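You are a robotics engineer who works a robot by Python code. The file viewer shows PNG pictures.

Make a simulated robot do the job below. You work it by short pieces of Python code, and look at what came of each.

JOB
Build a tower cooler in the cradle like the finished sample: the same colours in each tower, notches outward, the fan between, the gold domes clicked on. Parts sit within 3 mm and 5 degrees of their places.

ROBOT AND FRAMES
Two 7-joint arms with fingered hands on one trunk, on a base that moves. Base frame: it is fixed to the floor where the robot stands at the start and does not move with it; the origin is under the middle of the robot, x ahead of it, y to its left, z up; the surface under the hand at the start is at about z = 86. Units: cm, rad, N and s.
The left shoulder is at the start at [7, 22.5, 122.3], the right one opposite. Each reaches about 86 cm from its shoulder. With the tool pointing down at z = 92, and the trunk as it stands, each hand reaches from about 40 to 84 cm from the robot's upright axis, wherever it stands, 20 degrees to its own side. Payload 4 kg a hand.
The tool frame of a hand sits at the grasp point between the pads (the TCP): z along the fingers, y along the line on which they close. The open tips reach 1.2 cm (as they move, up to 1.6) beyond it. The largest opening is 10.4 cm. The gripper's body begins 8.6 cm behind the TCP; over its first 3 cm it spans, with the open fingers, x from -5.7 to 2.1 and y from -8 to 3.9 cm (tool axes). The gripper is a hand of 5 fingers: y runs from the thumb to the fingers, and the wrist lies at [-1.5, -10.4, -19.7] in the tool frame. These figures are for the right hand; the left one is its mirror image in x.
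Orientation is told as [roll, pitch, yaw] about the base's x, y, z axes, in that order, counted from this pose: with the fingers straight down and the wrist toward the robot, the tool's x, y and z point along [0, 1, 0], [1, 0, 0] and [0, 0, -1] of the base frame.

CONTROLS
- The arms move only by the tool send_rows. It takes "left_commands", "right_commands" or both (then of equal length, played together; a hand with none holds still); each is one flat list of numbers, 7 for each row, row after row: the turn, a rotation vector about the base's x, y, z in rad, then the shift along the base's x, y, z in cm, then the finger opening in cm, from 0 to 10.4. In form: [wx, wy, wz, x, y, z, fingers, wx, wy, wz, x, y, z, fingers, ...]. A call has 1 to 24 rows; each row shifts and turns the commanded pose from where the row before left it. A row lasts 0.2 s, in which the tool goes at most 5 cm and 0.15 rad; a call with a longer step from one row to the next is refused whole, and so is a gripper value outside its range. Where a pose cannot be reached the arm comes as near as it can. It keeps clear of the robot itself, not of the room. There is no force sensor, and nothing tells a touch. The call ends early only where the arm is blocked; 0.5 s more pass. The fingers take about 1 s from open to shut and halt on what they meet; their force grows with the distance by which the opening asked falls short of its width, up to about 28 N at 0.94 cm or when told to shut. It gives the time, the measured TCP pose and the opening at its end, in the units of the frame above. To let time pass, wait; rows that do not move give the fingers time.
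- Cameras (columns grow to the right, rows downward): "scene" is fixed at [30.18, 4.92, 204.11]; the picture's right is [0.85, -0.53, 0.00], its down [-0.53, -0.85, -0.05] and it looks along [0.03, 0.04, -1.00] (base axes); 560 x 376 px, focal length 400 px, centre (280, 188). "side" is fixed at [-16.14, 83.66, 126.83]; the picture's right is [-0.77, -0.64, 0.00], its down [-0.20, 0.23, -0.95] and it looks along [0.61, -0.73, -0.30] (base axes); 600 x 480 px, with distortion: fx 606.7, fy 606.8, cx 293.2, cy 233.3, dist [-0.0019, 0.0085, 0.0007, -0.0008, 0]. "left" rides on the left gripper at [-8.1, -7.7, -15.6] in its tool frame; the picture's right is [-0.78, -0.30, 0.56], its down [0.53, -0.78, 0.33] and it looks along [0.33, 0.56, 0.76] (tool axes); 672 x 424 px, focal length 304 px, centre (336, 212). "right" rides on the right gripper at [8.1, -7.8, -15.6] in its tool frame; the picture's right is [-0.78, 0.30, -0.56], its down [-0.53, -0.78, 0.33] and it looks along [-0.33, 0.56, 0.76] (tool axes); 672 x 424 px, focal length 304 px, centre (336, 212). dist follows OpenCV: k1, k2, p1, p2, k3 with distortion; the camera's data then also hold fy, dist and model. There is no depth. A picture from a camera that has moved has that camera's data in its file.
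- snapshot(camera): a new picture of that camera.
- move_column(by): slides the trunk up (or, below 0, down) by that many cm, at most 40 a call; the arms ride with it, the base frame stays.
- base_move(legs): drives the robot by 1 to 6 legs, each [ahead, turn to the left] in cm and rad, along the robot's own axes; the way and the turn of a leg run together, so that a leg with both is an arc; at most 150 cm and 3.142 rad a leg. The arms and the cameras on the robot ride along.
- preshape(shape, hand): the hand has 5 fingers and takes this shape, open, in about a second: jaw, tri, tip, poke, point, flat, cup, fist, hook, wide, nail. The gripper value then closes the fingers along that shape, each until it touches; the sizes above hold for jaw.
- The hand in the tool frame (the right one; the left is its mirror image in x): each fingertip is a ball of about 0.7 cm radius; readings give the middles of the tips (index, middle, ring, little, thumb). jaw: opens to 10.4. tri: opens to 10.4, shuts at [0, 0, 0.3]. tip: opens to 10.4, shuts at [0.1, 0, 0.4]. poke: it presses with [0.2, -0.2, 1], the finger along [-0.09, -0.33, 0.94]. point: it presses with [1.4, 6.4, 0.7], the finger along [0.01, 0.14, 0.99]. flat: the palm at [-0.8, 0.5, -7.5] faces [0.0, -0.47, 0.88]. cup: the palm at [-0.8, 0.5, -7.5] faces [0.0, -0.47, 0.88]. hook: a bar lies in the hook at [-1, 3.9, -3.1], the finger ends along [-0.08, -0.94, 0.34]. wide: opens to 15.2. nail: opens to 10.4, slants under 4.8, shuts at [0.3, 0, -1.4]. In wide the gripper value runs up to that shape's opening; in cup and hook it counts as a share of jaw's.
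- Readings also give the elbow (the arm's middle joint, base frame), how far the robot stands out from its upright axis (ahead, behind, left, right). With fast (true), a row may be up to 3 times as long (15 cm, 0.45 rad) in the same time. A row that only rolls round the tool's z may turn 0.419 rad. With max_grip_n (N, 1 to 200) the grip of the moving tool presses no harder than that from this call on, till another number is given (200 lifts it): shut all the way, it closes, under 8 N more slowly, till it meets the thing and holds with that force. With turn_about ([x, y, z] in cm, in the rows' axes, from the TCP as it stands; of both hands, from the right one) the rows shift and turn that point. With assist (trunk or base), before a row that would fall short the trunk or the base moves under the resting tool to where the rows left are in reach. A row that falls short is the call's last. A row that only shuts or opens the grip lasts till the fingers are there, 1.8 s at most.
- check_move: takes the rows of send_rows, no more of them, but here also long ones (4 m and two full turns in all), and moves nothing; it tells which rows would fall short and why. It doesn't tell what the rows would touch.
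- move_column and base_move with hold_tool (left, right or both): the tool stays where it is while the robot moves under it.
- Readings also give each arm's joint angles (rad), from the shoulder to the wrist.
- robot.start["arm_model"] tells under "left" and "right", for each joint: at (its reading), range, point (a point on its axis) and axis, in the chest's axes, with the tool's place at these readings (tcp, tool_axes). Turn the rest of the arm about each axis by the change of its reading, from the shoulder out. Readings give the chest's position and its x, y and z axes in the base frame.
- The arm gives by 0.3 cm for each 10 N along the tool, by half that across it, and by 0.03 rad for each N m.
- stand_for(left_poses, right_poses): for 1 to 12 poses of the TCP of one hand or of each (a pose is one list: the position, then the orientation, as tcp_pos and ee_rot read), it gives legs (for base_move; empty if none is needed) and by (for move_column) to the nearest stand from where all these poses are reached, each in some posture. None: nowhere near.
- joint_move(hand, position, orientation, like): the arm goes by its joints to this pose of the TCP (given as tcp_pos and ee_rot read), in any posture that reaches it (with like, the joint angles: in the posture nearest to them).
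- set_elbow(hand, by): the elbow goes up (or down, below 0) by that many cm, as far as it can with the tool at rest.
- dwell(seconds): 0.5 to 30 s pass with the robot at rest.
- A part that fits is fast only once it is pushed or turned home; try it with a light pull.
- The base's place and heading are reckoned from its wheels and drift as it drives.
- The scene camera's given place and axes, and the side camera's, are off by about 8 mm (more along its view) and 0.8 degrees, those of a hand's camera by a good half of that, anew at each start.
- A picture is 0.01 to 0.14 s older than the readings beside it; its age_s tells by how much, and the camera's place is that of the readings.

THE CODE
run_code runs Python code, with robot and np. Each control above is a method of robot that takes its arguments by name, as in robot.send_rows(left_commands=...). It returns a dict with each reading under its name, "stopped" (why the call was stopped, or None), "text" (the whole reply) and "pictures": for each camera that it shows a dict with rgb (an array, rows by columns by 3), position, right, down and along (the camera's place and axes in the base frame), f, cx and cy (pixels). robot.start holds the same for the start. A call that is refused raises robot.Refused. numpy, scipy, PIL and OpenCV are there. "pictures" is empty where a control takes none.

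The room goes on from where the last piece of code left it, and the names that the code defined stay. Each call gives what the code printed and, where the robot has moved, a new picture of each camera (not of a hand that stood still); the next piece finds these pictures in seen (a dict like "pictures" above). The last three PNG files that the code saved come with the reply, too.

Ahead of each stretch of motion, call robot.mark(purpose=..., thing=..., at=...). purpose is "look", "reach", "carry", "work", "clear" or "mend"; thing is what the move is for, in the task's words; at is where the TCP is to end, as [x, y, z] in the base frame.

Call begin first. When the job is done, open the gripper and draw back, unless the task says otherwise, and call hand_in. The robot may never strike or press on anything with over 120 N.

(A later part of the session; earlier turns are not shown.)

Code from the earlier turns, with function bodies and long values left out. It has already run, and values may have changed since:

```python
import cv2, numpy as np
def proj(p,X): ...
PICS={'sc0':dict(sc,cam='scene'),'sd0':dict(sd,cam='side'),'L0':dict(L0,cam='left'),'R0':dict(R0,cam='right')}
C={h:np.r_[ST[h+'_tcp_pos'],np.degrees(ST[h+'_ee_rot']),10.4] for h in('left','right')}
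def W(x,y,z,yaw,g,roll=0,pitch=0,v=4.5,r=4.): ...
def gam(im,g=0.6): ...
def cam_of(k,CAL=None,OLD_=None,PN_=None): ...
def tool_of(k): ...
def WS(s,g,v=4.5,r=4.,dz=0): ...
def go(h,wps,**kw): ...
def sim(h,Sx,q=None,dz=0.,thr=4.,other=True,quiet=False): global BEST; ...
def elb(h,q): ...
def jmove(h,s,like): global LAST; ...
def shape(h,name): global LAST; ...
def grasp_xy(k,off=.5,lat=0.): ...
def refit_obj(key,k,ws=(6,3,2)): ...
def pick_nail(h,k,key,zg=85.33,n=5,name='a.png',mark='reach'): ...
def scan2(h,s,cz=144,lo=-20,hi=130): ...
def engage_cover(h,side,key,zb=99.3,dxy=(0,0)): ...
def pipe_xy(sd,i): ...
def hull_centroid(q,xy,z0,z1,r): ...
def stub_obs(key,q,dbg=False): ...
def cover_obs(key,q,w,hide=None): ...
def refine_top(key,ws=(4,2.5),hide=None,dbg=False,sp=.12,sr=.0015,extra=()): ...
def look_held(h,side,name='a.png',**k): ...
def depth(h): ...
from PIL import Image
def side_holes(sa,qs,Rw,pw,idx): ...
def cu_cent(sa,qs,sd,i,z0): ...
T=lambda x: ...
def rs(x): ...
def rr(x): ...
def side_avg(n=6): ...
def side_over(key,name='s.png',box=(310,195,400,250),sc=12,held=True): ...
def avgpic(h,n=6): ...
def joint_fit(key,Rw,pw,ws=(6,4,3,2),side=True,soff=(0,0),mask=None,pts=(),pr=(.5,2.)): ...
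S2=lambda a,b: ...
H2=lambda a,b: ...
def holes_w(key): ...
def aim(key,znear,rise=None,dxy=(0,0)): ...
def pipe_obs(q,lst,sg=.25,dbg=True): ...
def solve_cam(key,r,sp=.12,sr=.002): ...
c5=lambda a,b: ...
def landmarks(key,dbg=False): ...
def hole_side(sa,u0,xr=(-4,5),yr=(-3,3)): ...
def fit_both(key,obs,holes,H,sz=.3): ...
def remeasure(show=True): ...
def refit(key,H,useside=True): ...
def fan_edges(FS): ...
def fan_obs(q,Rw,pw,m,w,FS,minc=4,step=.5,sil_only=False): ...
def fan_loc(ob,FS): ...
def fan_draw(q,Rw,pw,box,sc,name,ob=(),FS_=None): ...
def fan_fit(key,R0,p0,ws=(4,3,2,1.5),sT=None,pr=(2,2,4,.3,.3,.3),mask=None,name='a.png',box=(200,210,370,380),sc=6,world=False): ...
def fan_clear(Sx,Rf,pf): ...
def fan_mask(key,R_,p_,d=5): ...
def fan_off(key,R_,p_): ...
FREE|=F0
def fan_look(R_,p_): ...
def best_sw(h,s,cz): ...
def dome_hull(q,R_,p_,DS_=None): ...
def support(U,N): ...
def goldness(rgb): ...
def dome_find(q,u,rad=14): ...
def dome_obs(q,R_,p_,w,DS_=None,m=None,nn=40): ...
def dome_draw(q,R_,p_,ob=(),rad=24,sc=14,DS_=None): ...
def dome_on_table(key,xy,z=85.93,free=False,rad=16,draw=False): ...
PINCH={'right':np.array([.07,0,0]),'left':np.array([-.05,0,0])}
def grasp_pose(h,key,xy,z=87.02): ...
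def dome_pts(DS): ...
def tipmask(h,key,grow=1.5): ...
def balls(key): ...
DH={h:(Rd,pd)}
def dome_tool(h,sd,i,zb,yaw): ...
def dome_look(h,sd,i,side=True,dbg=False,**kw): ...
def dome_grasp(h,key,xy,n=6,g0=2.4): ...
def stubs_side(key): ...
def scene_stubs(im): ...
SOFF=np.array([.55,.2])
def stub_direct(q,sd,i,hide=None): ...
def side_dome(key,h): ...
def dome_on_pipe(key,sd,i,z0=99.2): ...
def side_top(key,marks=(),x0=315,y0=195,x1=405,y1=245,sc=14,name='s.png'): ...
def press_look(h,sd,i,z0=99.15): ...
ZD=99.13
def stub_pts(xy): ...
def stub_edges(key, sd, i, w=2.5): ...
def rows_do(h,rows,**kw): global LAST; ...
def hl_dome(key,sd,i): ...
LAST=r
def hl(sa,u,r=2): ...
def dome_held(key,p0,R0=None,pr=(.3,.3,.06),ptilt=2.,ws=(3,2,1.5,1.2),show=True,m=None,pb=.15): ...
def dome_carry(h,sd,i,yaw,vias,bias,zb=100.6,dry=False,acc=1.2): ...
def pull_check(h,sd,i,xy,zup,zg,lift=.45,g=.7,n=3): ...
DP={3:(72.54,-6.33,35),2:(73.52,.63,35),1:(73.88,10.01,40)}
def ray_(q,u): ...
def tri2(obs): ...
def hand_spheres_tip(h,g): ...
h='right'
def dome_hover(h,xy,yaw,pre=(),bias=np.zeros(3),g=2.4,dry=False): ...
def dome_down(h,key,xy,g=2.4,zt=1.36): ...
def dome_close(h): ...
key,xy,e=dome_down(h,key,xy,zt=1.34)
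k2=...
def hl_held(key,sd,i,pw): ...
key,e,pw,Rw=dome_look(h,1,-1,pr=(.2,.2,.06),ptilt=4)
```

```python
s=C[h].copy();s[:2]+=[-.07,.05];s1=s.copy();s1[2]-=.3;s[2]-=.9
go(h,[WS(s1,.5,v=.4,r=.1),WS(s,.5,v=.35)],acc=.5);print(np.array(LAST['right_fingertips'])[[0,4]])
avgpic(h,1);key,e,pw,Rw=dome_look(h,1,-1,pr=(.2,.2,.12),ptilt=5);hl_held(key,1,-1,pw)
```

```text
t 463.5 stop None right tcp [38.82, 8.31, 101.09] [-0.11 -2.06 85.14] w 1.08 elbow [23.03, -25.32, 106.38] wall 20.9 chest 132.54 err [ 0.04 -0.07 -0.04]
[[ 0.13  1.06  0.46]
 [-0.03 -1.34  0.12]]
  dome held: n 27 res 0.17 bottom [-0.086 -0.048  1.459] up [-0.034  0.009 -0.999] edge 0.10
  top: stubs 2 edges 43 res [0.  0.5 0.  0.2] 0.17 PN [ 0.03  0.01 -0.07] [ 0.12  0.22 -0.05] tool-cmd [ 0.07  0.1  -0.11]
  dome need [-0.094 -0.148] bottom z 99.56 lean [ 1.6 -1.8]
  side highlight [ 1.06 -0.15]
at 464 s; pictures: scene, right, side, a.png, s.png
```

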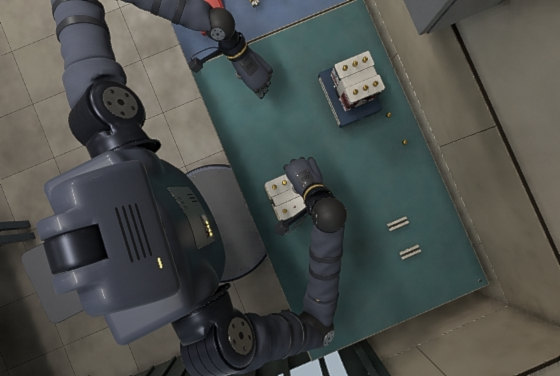

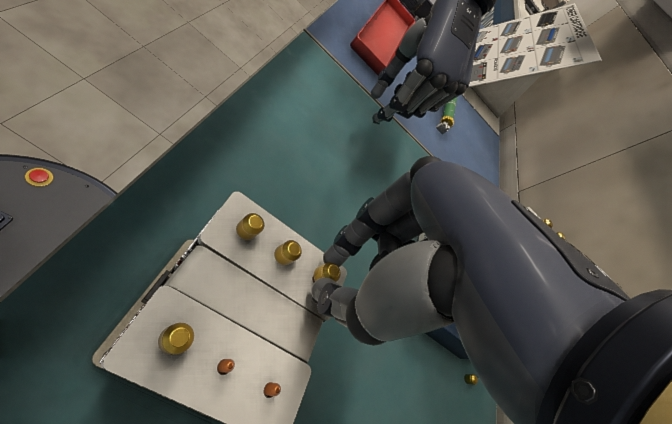

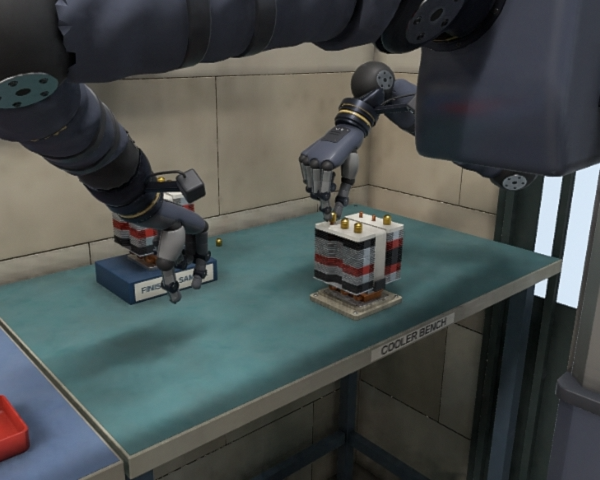

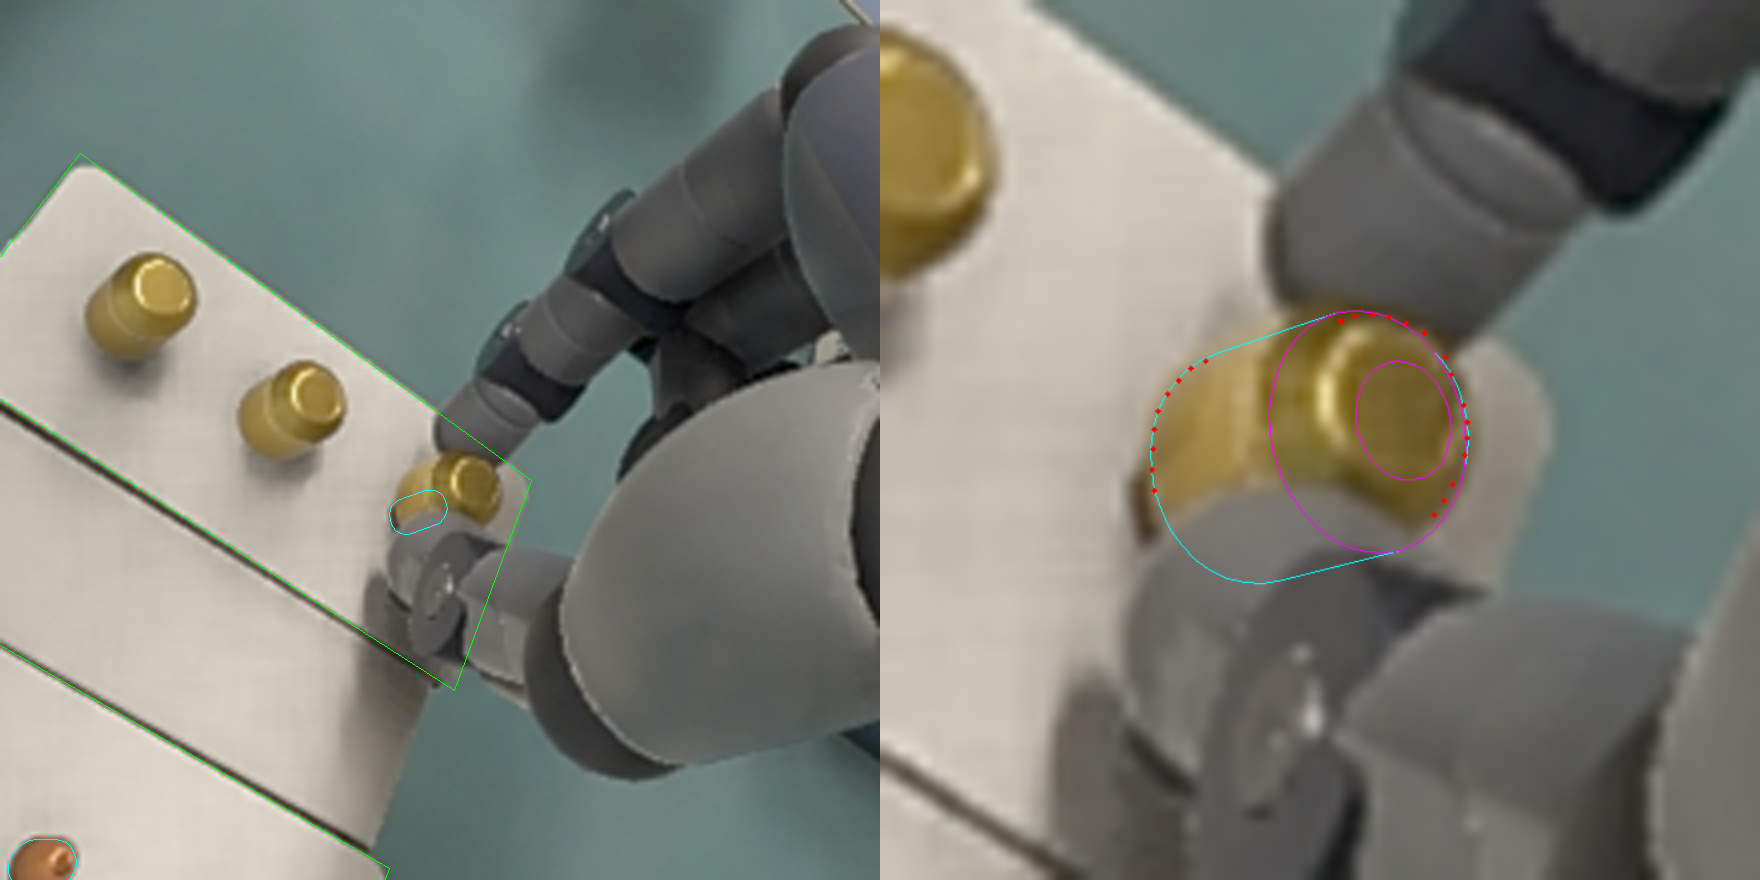

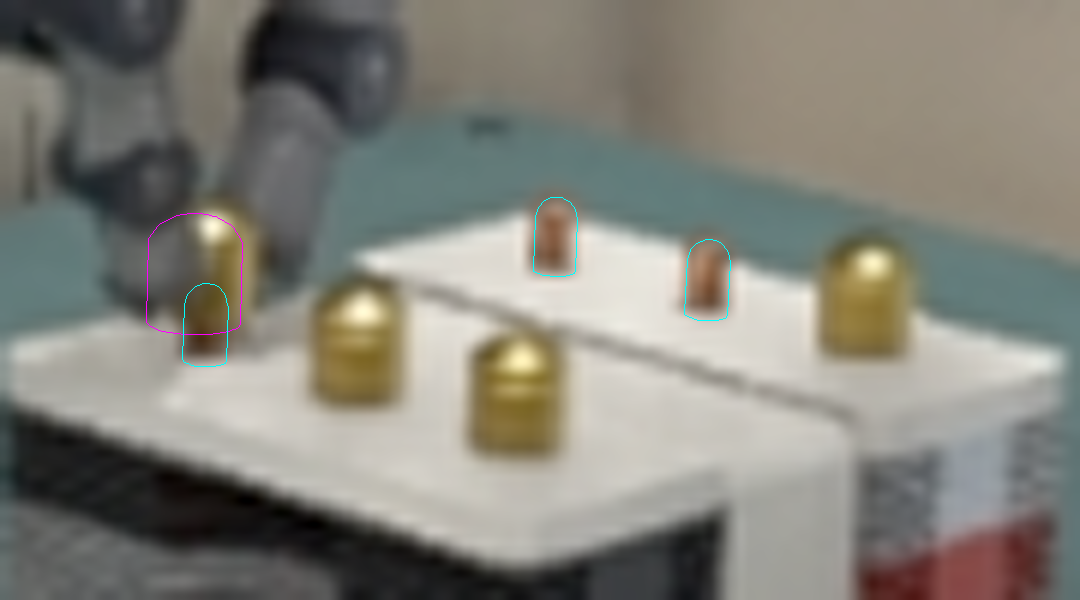

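```python
rows_do(h,[[0,0,0,0,-.01,-.15,.5],[0,0,0,0,-.01,-.15,.5],[0,0,0,0,0,0,.5],[0,0,0,0,0,0,2.],[0,0,0,0,0,.35,2.],[0,0,0,0,0,.55,2.],[0,0,0,0,0,.35,2.]])
FREE.discard((1,-1))
key=press_look(h,1,-1,z0=99.25);hl_dome(key,1,-1);print(C[h])
```

```text
t 466.2 stop None right tcp [38.81, 8.36, 102.1] [-0.11 -2.06 85.14] w 2.12 elbow [23.28, -24.91, 106.25] wall 21.3 chest 132.58 err [0.03 0.   0.02]
  tips [[0.04, 1.68, 0.37], [0.04, -1.84, 0.27]]
  top: stubs 2 edges 47 res [ 0.1  0.5 -0.1  0.1] 0.16 PN [ 0.03  0.01 -0.08] [0.03 0.1  0.09] tool-cmd [ 0.08  0.19 -0.16]
  tool [ 38.86   8.55 101.92]
  dome held: n 31 res 0.20 bottom [ 0.022 -0.254  2.597] up [-0.019 -0.01  -1.   ] edge 0.19
  dome off pipe [-0.01   0.056] bottom z 99.32 lean [ 0.6 -2.7]
  highlight (1, -1) [ 0.93 -0.2 ]
[ 38.779   8.359 102.079   0.     -2.     85.      2.   ]
at 466 s; pictures: scene, right, side, s.png, a.png
```

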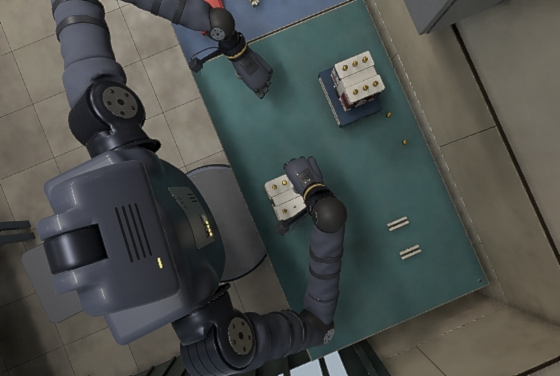

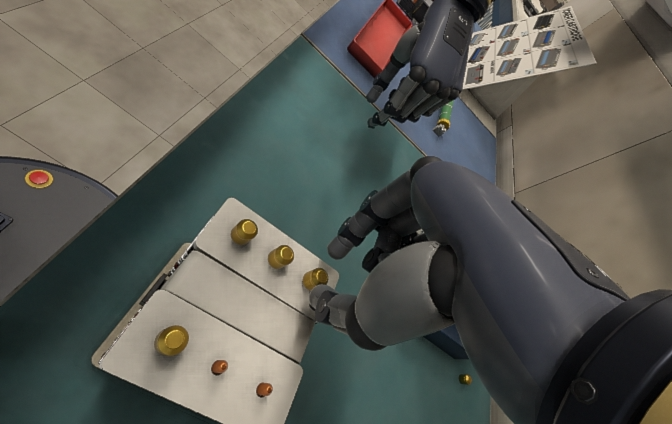

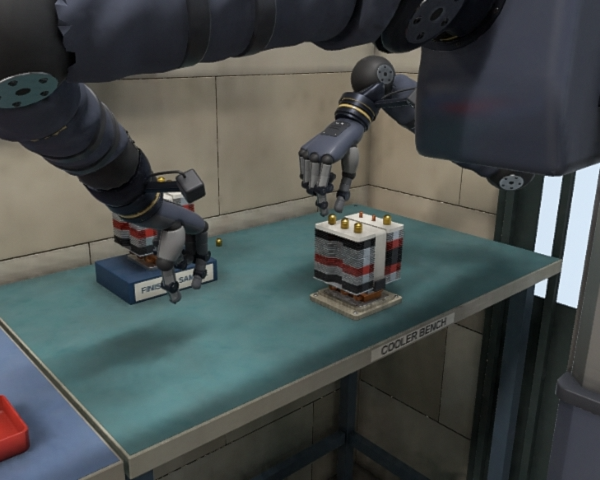

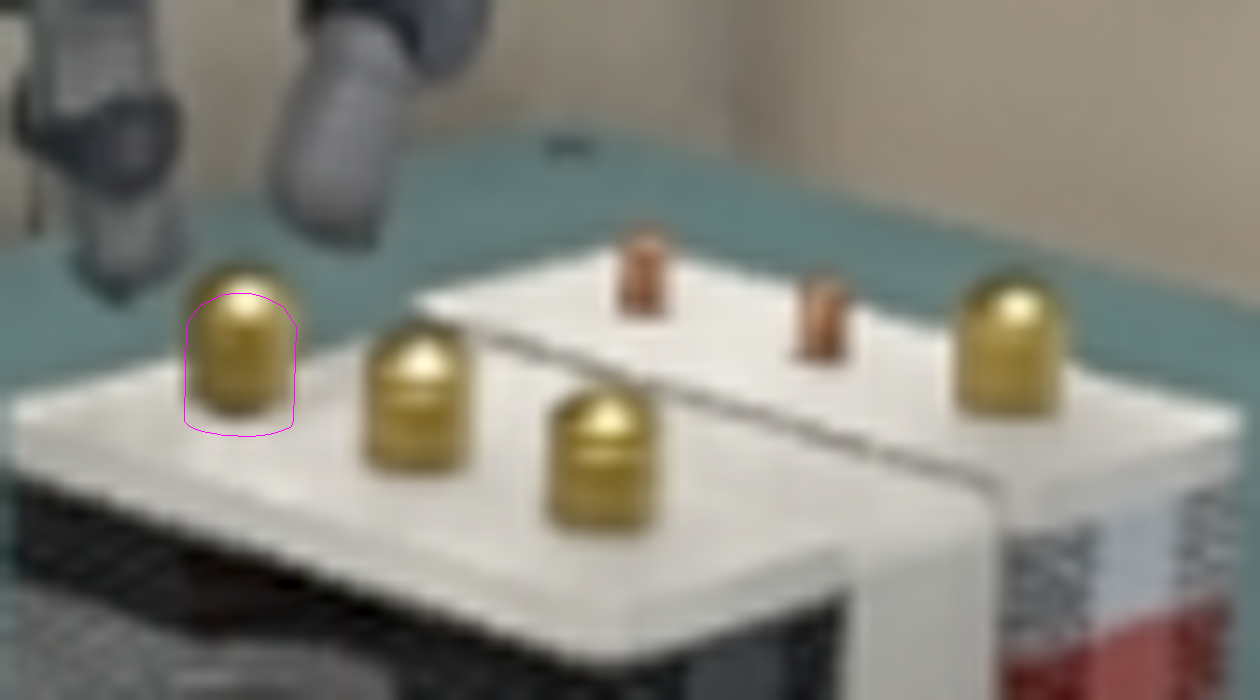

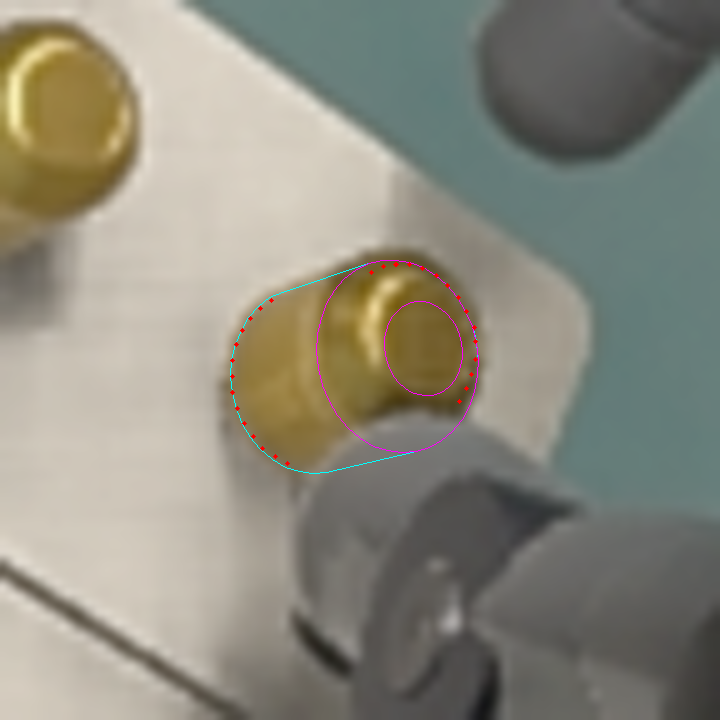

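```python
robot.mark(purpose='work',thing='gold dome',at=[38.85,8.3,101.4])
dz=101.03-C[h][2]
rows_do(h,[[0,0,0,.05,-.14,0,2.],[0,0,0,0,0,0,0.],[0,0,0,0,0,0,0.],[0,0,0,0,0,dz*.35,0.],[0,0,0,-.01,-.09,dz*.35,0],[0,0,0,-.01,-.11,dz*.3,0]],max_grip_n=200)
key=press_look(h,1,-1,z0=99.15);hl_dome(key,1,-1);hl_dome(key,1,0);hl_dome(key,1,1)
```

```text
t 468.7 stop None right tcp [38.87, 8.34, 101.66] [-0.57 -2.58 85.03] w 0.0 elbow [22.68, -24.93, 106.06] wall 21.2 chest 132.6 err [0.06 0.32 0.63]
  tips [[0.28, 0.19, 0.37], [-0.29, -0.51, 0.17]]
  top: stubs 2 edges 35 res [ 0.1  0.5 -0.   0. ] 0.18 PN [ 0.01  0.02 -0.04] [ 0.06  0.14 -0.01] tool-cmd [0.07 0.39 0.51]
  tool [ 38.88   8.41 101.54]
  dome held: n 19 res 0.08 bottom [ 0.061 -0.145  2.279] up [-0.009  0.025 -1.   ] edge 0.05
  dome off pipe [-0.012  0.037] bottom z 99.26 lean [ 0.  -1.2]
  highlight (1, -1) [1.18 1.18]
  highlight (1, 0) [0.89 0.51]
  highlight (1, 1) [0.77 0.41]
at 469 s; pictures: scene, right, side, s.png, a.png
```

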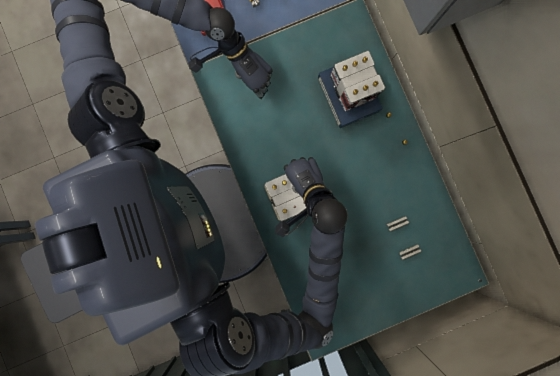

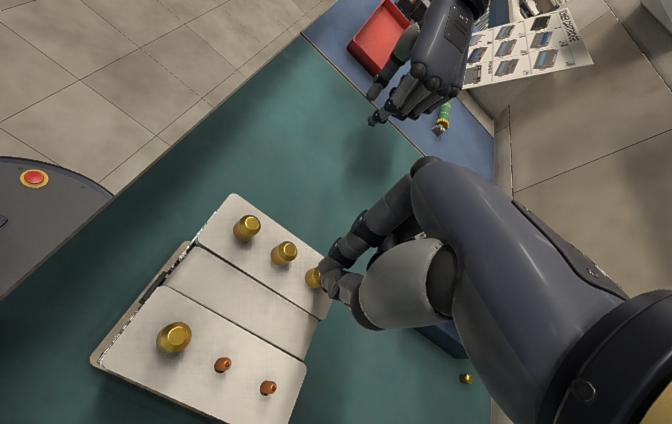

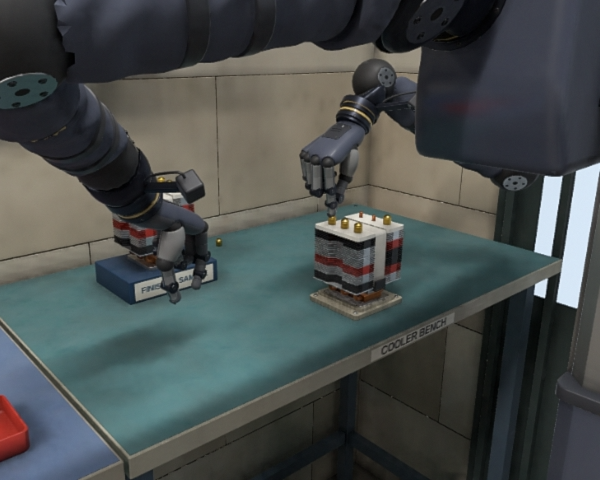

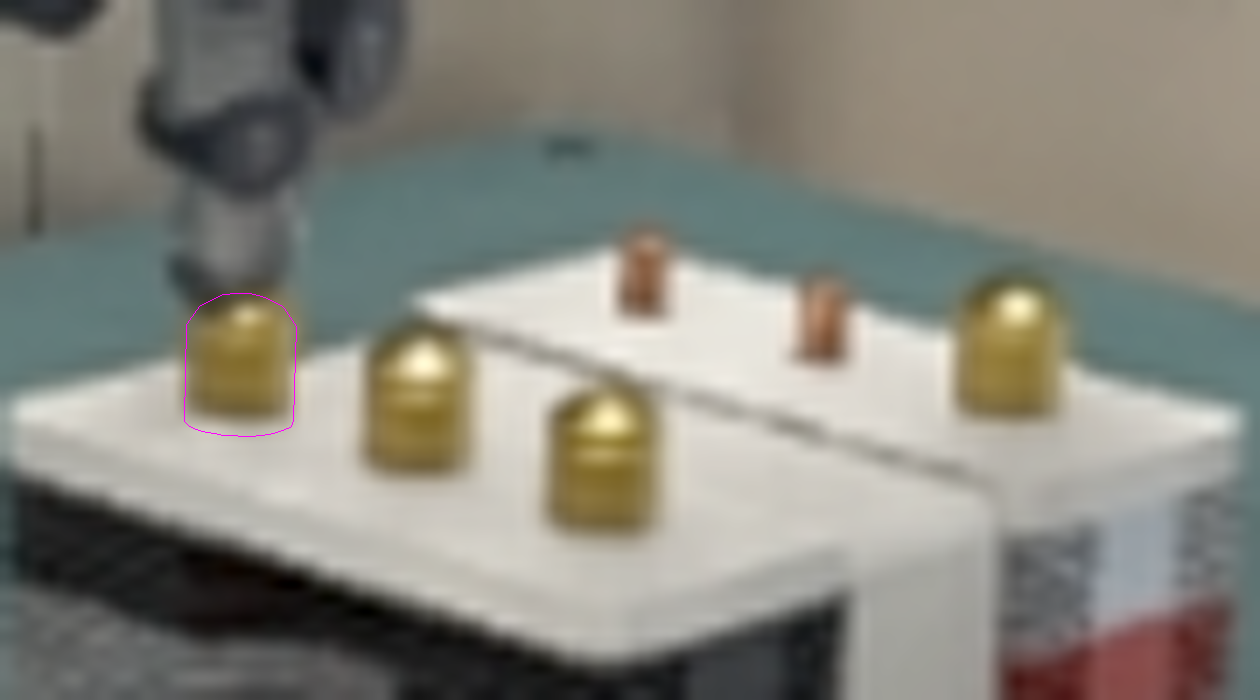

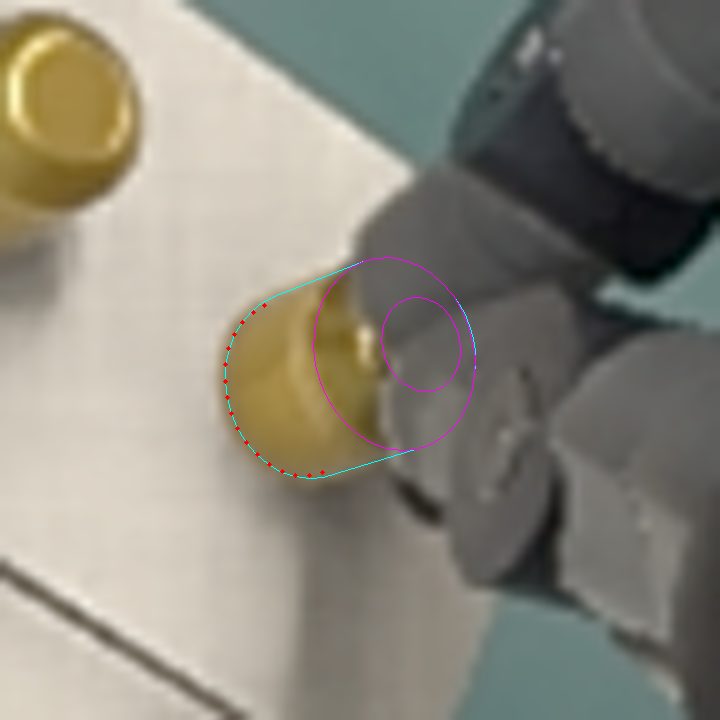

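```python
def pull_check(h,sd,i,xy,zup,zg,lift=.45,g=.65,n=3.5):
    d1=np.r_[xy,zup]-C[h][:3];dz=zg-zup
    rows_do(h,[[0,0,0,*(d1*.5),0],[0,0,0,*(d1*.5),0],[0,0,0,0,0,0,2.],[0,0,0,0,0,dz*.3,2.],[0,0,0,0,0,dz*.45,2.],[0,0,0,0,0,dz*.25,2.]])
    rows_do(h,[[0,0,0,0,0,0,g]]*2,max_grip_n=n)
    k0=avgpic(h,2);hl_dome(k0,sd,i)
    rows_do(h,[[0,0,0,0,0,lift*.5,g],[0,0,0,0,0,lift*.5,g]])
    key=press_look(h,sd,i,z0=99.2);hl_dome(key,sd,i);x0=290 if h=='right' else 312
    Image.fromarray(np.hstack([cv2.resize(gam(PICS[k]['rgb'],.7)[235:305,x0:x0+70],None,fx=10,fy=10,interpolation=cv2.INTER_CUBIC) for k in(k0,key)])).save('b.png');return key
key=pull_check(h,1,-1,np.array([38.82,8.3]),101.95,100.55)
```

```text
t 471.2 stop None right tcp [38.77, 8.32, 100.44] [-0.06 -2.06 85.08] w 1.74 elbow [22.42, -25.23, 106.09] wall 20.9 chest 132.58 err [-0.05  0.02 -0.11]
  tips [[-0.05, 1.66, 0.5], [-0.02, -1.82, 0.33]]
 t 472.3 stop None right tcp [38.79, 8.33, 100.43] [-0.06 -2.06 85.08] w 0.8 elbow [22.42, -25.23, 106.09] wall 20.9 chest 132.42 err [-0.03  0.03 -0.12]
  tips [[0.06, 1.01, 0.35], [-0.02, -1.24, 0.28]]
  highlight (1, -1) [0.8  0.29]
 t 473.0 stop None right tcp [38.75, 8.22, 100.86] [ 0.   -2.06 85.08] w 0.84 elbow [22.39, -25.01, 106.12] wall 21.1 chest 132.42 err [-0.07 -0.08 -0.14]
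  tips [[0.12, 1.1, 0.45], [-0.02, -1.24, 0.28]]
  top: stubs 2 edges 43 res [ 0.1  0.5 -0.1  0.1] 0.11 PN [ 0.02  0.01 -0.06] [0.07 0.15 0.  ] tool-cmd [ 0.02  0.07 -0.2 ]
  tool [ 38.84   8.37 100.8 ]
  dome held: n 26 res 0.25 bottom [-0.014 -0.072  1.584] up [-0.016 -0.001 -1.   ] edge 0.06
  dome off pipe [0.012 0.018] bottom z 99.21 lean [ 0.7 -2.2]
  highlight (1, -1) [1.37 0.3 ]
at 473 s; pictures: scene, right, side, s.png, a.png, b.png
```

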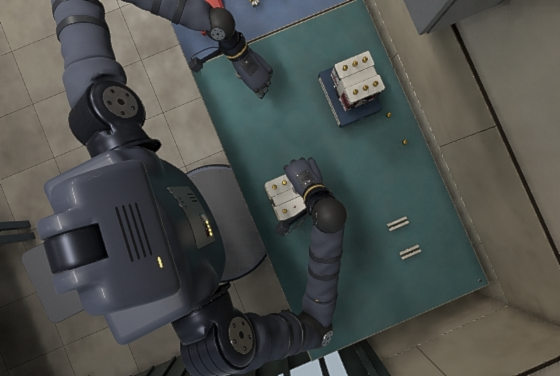

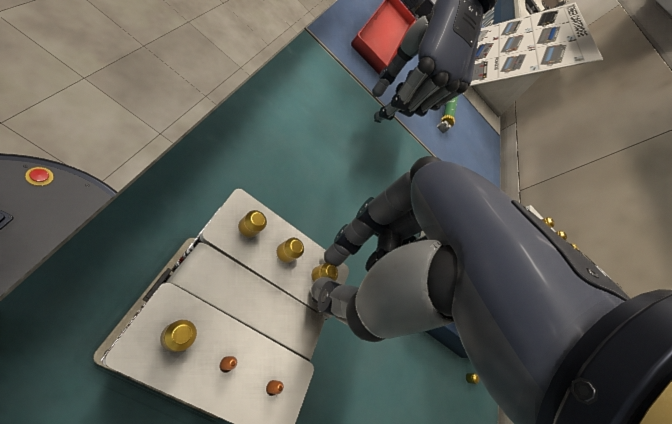

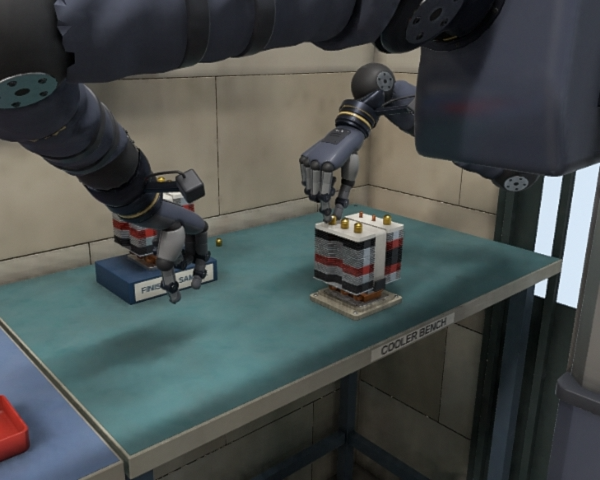

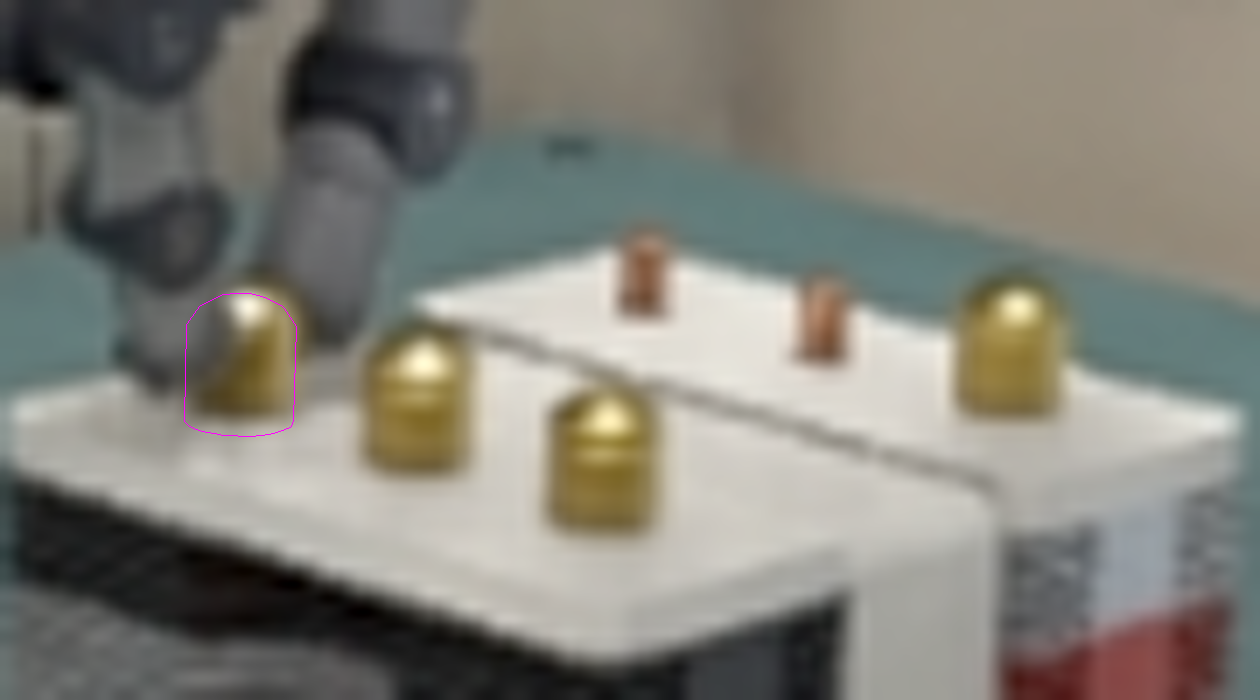

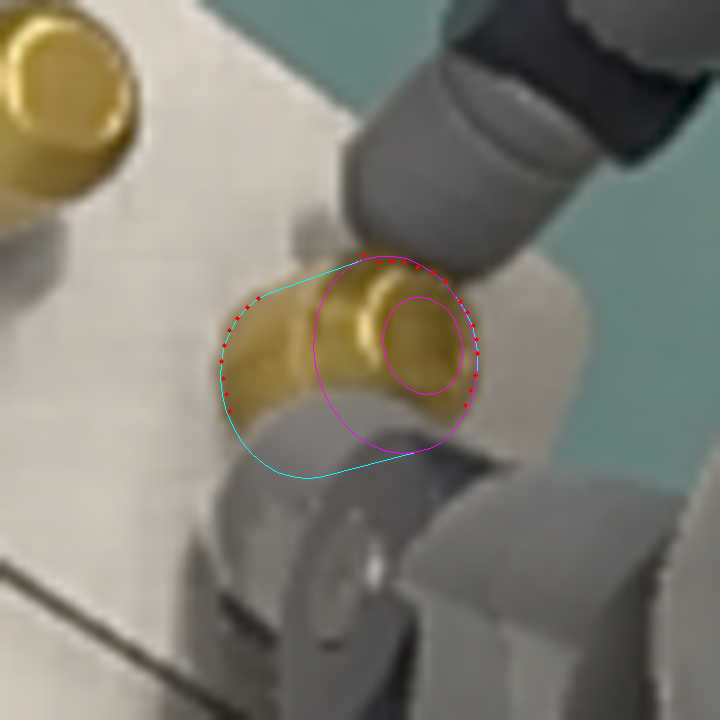

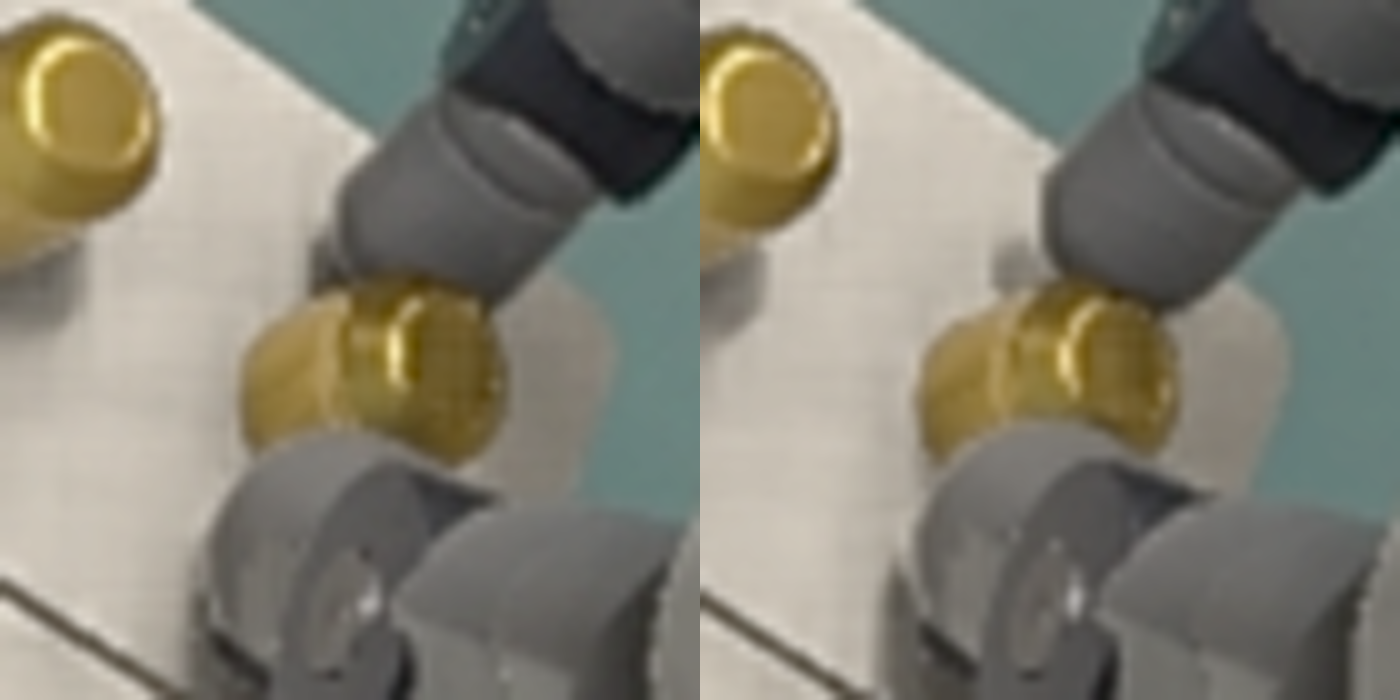

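```python
s0=C[h].copy()
pre=[WS(s0,2.4,v=1.,r=.4,dz=.5),W(40,7.9,104.,84,2.4,pitch=-2,v=2.5,r=2.5),W(63,1.5,98.,25,2.4,pitch=-2,v=4.4,r=5)]
dome_hover(h,np.array(DP[2][:2]),12.,pre=pre,bias=np.array([-.1,-.15,-.15]),dry=True)
key,xy=dome_hover(h,np.array(DP[2][:2]),12.,pre=pre,bias=np.array([-.1,-.15,-.15]));side_top(key);[hl_dome(key,*p) for p in[(1,-1),(1,0),(1,1),(-1,1)]]
```

```text
sim right 17 rows ikerr 0.001 sw 27 elbow [ 33. -13. 110.] q2 0.05 near limits {} {'cooler/hand': (-0.3, 1), 'plates/hand': (0.8, 1), 'bwall/hand': (2.2, 17), 'bwall/palm': (2.1, 17), 'table/hand': (2.2, 17)}
   {'wall': 10.4, 'torso': 13.04, 'j4': 0.32, 'j6': 0.48, 'j2': 0.05, 'obs': 7.65, 'err': 0.0, 'jo': 1.62}
[[ 38.8   8.3 101.   85.    0.6]
 [ 38.8   8.3 101.2  85.    1.2]
 [ 38.8   8.3 101.4  85.    2. ]
 [ 39.3   8.1 102.5  84.6   2.4]
 [ 41.1   7.6 103.7  81.1   2.4]
 [ 43.7   6.9 103.   74.5   2.4]
 [ 46.6   6.1 102.3  67.    2.4]
 [ 49.6   5.2 101.5  59.4   2.4]
 [ 52.5   4.4 100.7  51.8   2.4]
 [ 55.5   3.6 100.   44.2   2.4]
 [ 58.4   2.8  99.2  36.7   2.4]
 [ 61.    2.1  98.4  30.2   2.4]
 [ 64.    1.5  97.2  24.2   2.4]
 [ 67.1   1.1  95.6  19.3   2.4]
 [ 70.3   0.7  93.6  14.8   2.4]
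 [ 72.3   0.5  91.6  12.4   2.4]
 [ 73.2   0.4  90.   12.    2.4]
 [ 73.4   0.3  89.4  12.    2.4]]
every row is in reach
right fingertips at the last pose, as now bent (base frame): [[74.5, 0.6, 88.9], [73.1, -0.6, 94.7], [73.1, -2.3, 95.4], [73.2, -3.4, 96.0], [72.1, 0.0, 89.0]]
  sim right 17 rows ikerr 0.001 sw 27 elbow [ 33. -13. 110.] q2 0.05 near limits {} {'cooler/hand': (-0.3, 1), 'plates/hand': (0.8, 1), 'bwall/hand': (2.2, 17), 'bwall/palm': (2.1, 17), 'table/hand': (2.2, 17)}
   {'wall': 10.4, 'torso': 13.04, 'j4': 0.32, 'j6': 0.48, 'j2': 0.05, 'obs': 7.65, 'err': 0.0, 'jo': 1.62}
 t 476.9 stop None right tcp [73.25, 0.22, 89.32] [ 0.06 -1.95 11.92] w 2.37 elbow [33.93, -13.93, 110.29] wall 33.8 chest 132.45 err [-0.17 -0.11 -0.04]
  dome R236 [73.361  0.298  0.62   1.12   1.42 ] 40 res 0.28
  tips [[-0.02, 1.94, 0.38], [-0.04, -2.02, 0.31]] bias [-0.035 -0.211 -0.176] dome in tool [ 0.18  -0.098  3.251]
  highlight (1, -1) [0.73 0.43]
  highlight (1, 0) [0.85 0.52]
  highlight (1, 1) [0.75 0.44]
  highlight (-1, 1) [0.74 0.38]
at 477 s; pictures: scene, right, side, a.png, s.png
```

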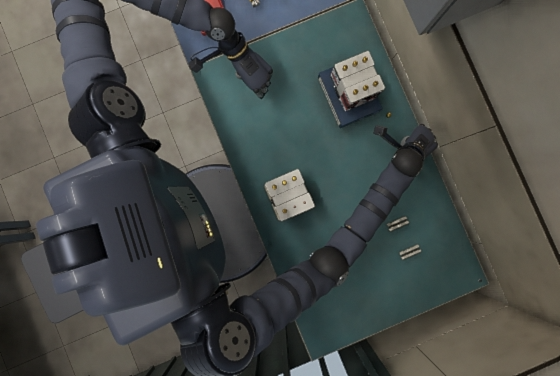

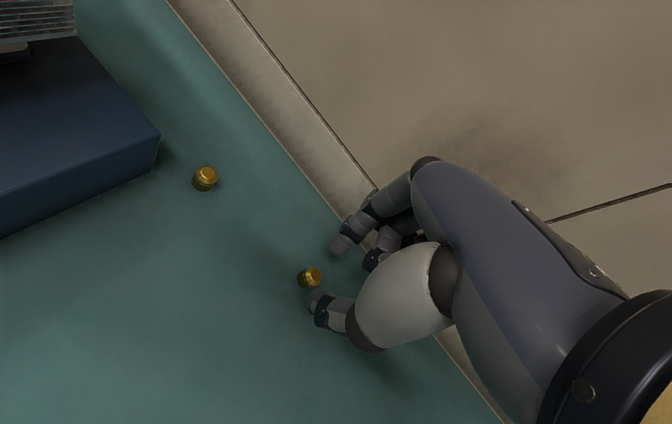

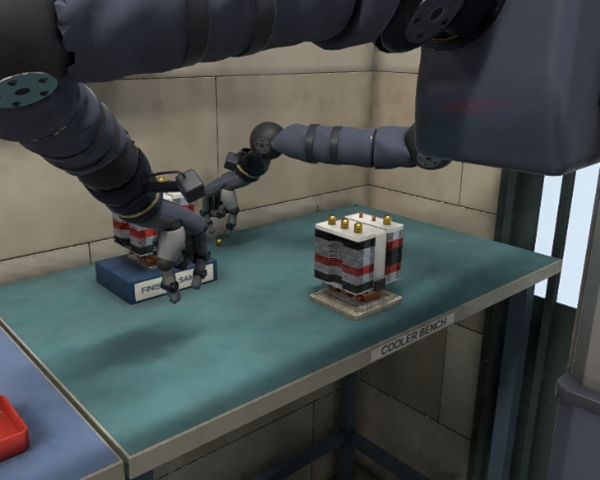

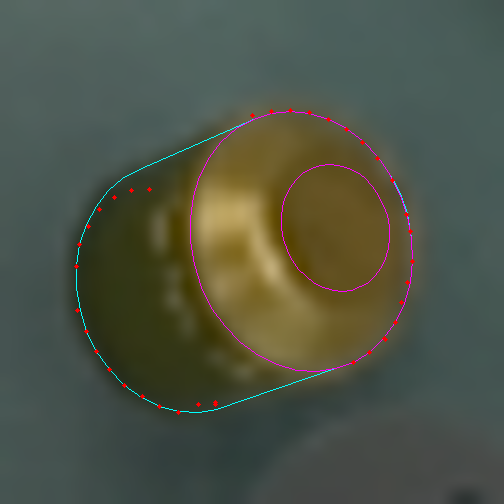

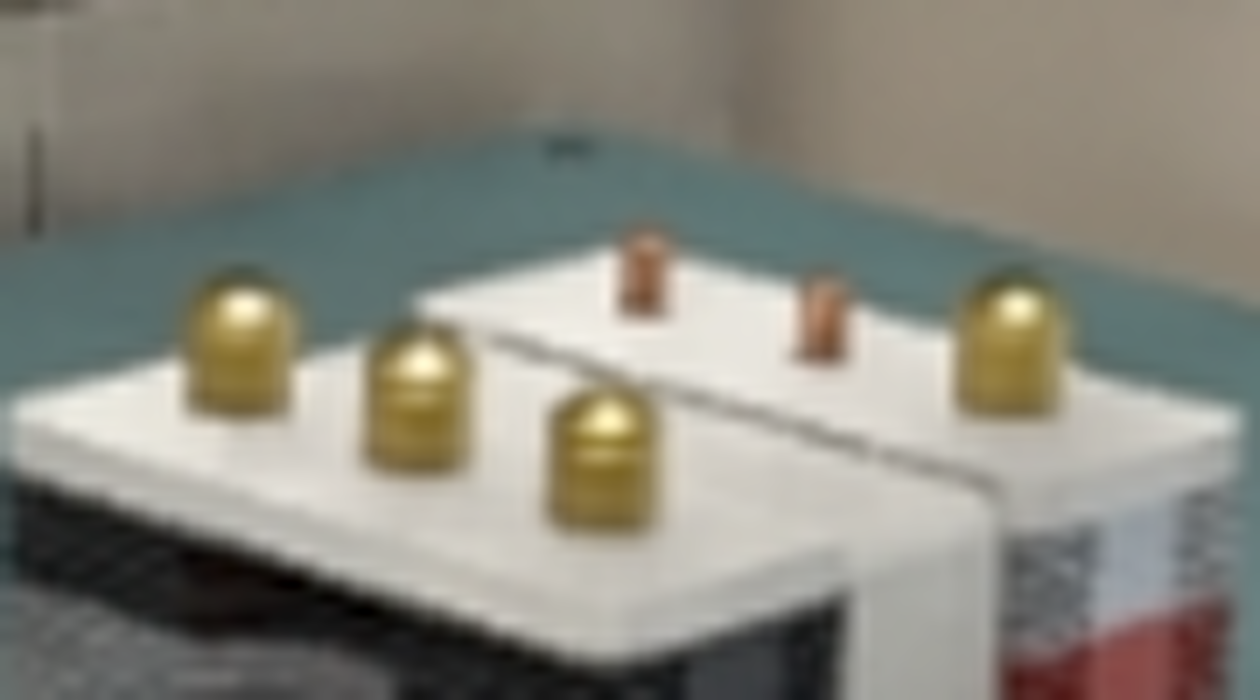

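```python
DP[1]=(*dome_on_table(key,np.array(DP[1][:2]),rad=20),DP[1][2])
key,xy,e=dome_down(h,key,xy,zt=1.36)
if abs(e[0]-.06)<.17 and abs(e[1])<.25 and 1.28<e[2]<1.52: k2=dome_close(h)
```

```text
dome R236 [73.721  9.632  0.62   1.12   1.42 ] 40 res 0.69
 t 478.1 stop None right tcp [73.21, 0.33, 87.51] [ 0.06 -1.95 11.97] w 2.37 elbow [33.48, -13.63, 110.42] wall 34.0 chest 132.45 err [-0.12 -0.1   0.05]
  dome R238 [73.427  0.458  0.62   1.12   1.42 ] 40 res 0.48
  dome in tool [0.052 0.069 1.444] tcp [73.324  0.385 87.371] tips [[-0.02, 1.94, 0.38], [-0.04, -2.02, 0.31]]
 t 479.4 stop None right tcp [73.21, 0.33, 87.53] [ 0.06 -1.95 11.97] w 0.79 elbow [33.48, -13.63, 110.42] wall 34.0 chest 132.45 err [-0.12 -0.1   0.07]
  tips [[0.09, 1.07, 0.41], [0.0, -1.2, 0.31]]
  dome held: n 27 res 0.24 bottom [ 0.048 -0.061  1.464] up [-0.012  0.068 -0.998] edge -0.04
  tcp [73.314  0.379 87.396] lean in world [ 2.1 -0.2]
at 479 s; pictures: scene, right, side, a.png, b.png
```

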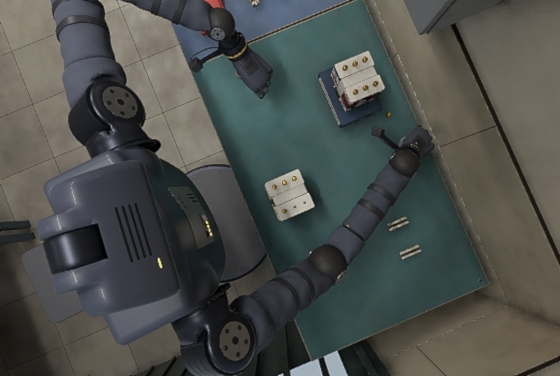

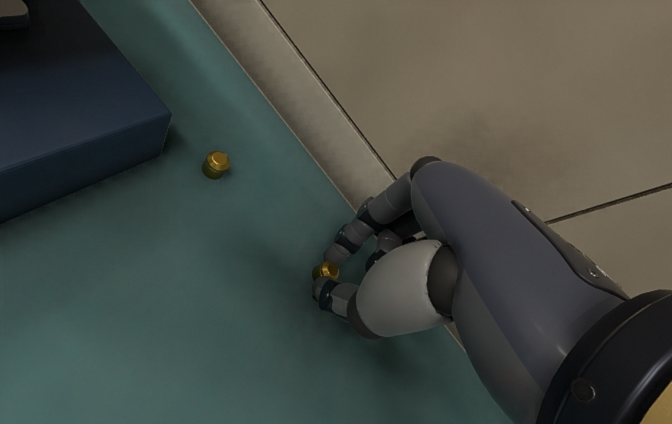

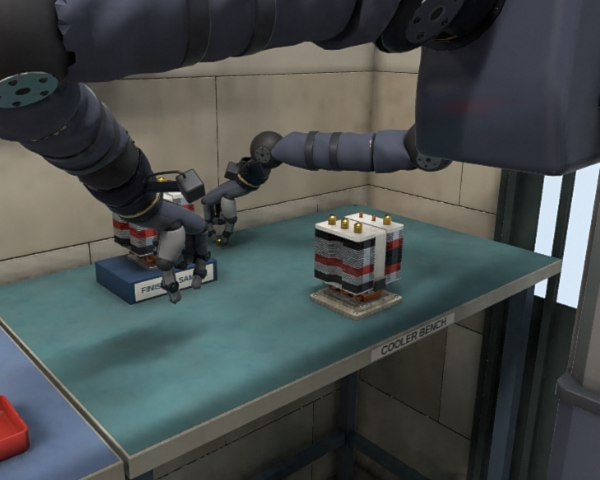

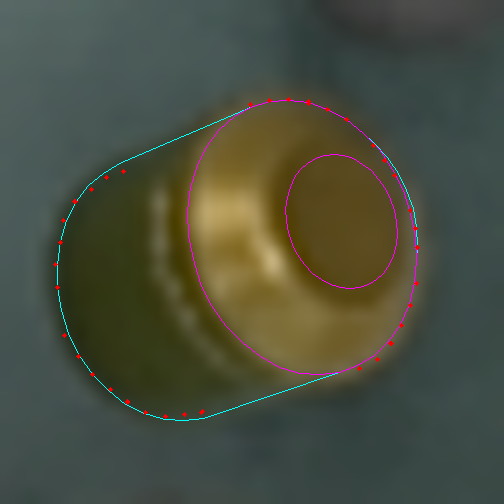

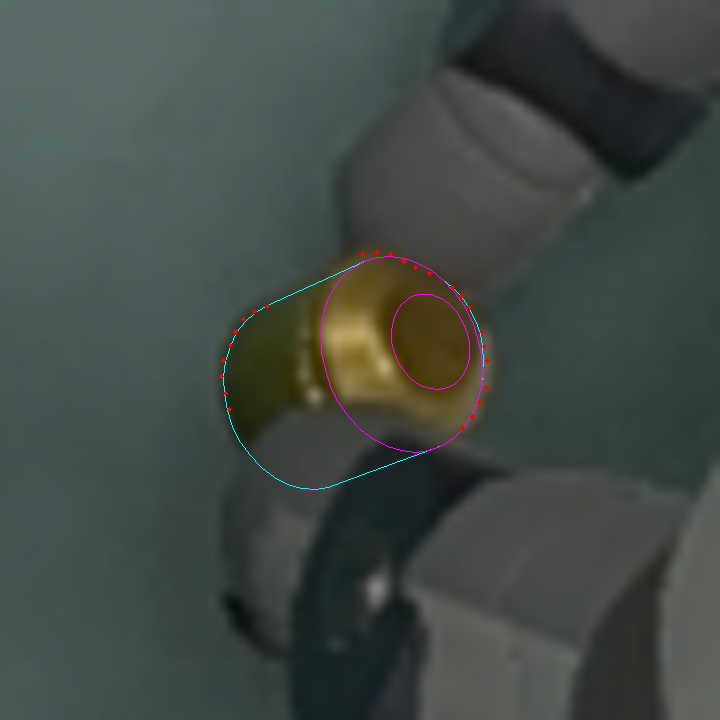

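```python
vias=[(69.5,.5,96,16.),(45,1.5,104.3,74.)]
dome_carry(h,-1,0,85.,vias,np.array([.03,.05,-.1]),zb=100.55,dry=True)
assert all(v[0]>1.5 for k,v in BEST.items() if k[0] in('bwall','sample','ped','torso'))
dome_carry(h,-1,0,85.,vias,np.array([.03,.05,-.1]),zb=100.55)
avgpic(h,1);key,e,pw,Rw=dome_look(h,-1,0,pr=(.2,.2,.06),ptilt=4);o=stub_edges(key,-1,0);hl_held(key,-1,0,pw);Rw1,pw1,im=dome_on_pipe(key,-1,1,z0=ZD)
```

```text
sim right 18 rows ikerr 0.001 sw 49 elbow [ 18. -32. 109.] q2 0.70 near limits {4: 0.14} {'table/hand': (0.7, 1), 'bwall/hand': (2.3, 1), 'bwall/palm': (2.2, 1), 'cooler/hand': (0.8, 18), 'ribs/elbow': (3.1, 18), 'plates/hand': (1.9, 18)}
   {'wall': 3.18, 'torso': 10.02, 'j4': 0.14, 'j6': 0.53, 'j2': 0.06, 'obs': 7.46, 'err': 0.0, 'jo': 1.52}
[[ 73.3   0.4  87.5  12. ]
 [ 73.3   0.4  88.1  12. ]
 [ 73.1   0.4  89.9  12.2]
 [ 71.8   0.5  92.4  13.6]
 [ 69.7   0.5  95.1  16.4]
 [ 67.    0.6  96.8  21.9]
 [ 64.2   0.7  97.8  28.6]
 [ 61.1   0.8  98.8  35.8]
 [ 58.1   1.   99.9  43. ]
 [ 55.    1.1 100.9  50.3]
 [ 52.    1.2 101.9  57.5]
 [ 48.9   1.3 103.   64.7]
 [ 46.1   1.5 103.8  70.9]
 [ 42.8   1.6 104.3  76.3]
 [ 39.3   1.8 104.3  80.3]
 [ 36.5   1.9 104.3  83.4]
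 [ 35.1   2.  103.6  84.9]
 [ 35.    2.  102.7  85. ]
 [ 35.    2.  102.1  85. ]]
  sim right 18 rows ikerr 0.001 sw 49 elbow [ 18. -32. 109.] q2 0.70 near limits {4: 0.14} {'table/hand': (0.7, 1), 'bwall/hand': (2.3, 1), 'bwall/palm': (2.2, 1), 'cooler/hand': (0.8, 18), 'ribs/elbow': (3.1, 18), 'plates/hand': (1.9, 18)}
   {'wall': 3.18, 'torso': 10.02, 'j4': 0.14, 'j6': 0.53, 'j2': 0.06, 'obs': 7.46, 'err': 0.0, 'jo': 1.52}
 t 483.5 stop None right tcp [34.94, 1.79, 102.1] [-0.06 -2.01 84.86] w 0.85 elbow [18.07, -31.97, 109.18] wall 13.5 chest 132.46 err [-0.06 -0.22 -0.01]
  tips [[0.09, 1.07, 0.41], [0.06, -1.21, 0.33]]
  dome held: n 25 res 0.13 bottom [ 0.078 -0.047  1.47 ] up [-0.028  0.064 -0.998] edge 0.07
  top: stubs 0 edges 24 res [] 0.39 PN [ 0.   -0.02 -0.02] [0.18 0.07 0.04] tool-cmd [ 0.02 -0.04 -0.02]
  dome need [0.032 0.077] bottom z 100.63 lean [1.6 1.5]
  stub (-1, 0) n 8 px [ 0.45  0.73 -0.55] world [ 0.048 -0.035]
  side highlight [1.7  0.81]
  dome held: n 40 res 0.26 bottom [2.795 0.179 2.8  ] up [-0.006  0.024 -1.   ] edge 0.17
  dome off pipe [ 0.055 -0.014] bottom z 99.30 lean [ 0.2 -0.6]
at 484 s; pictures: scene, right, side, a.png, s.png
```

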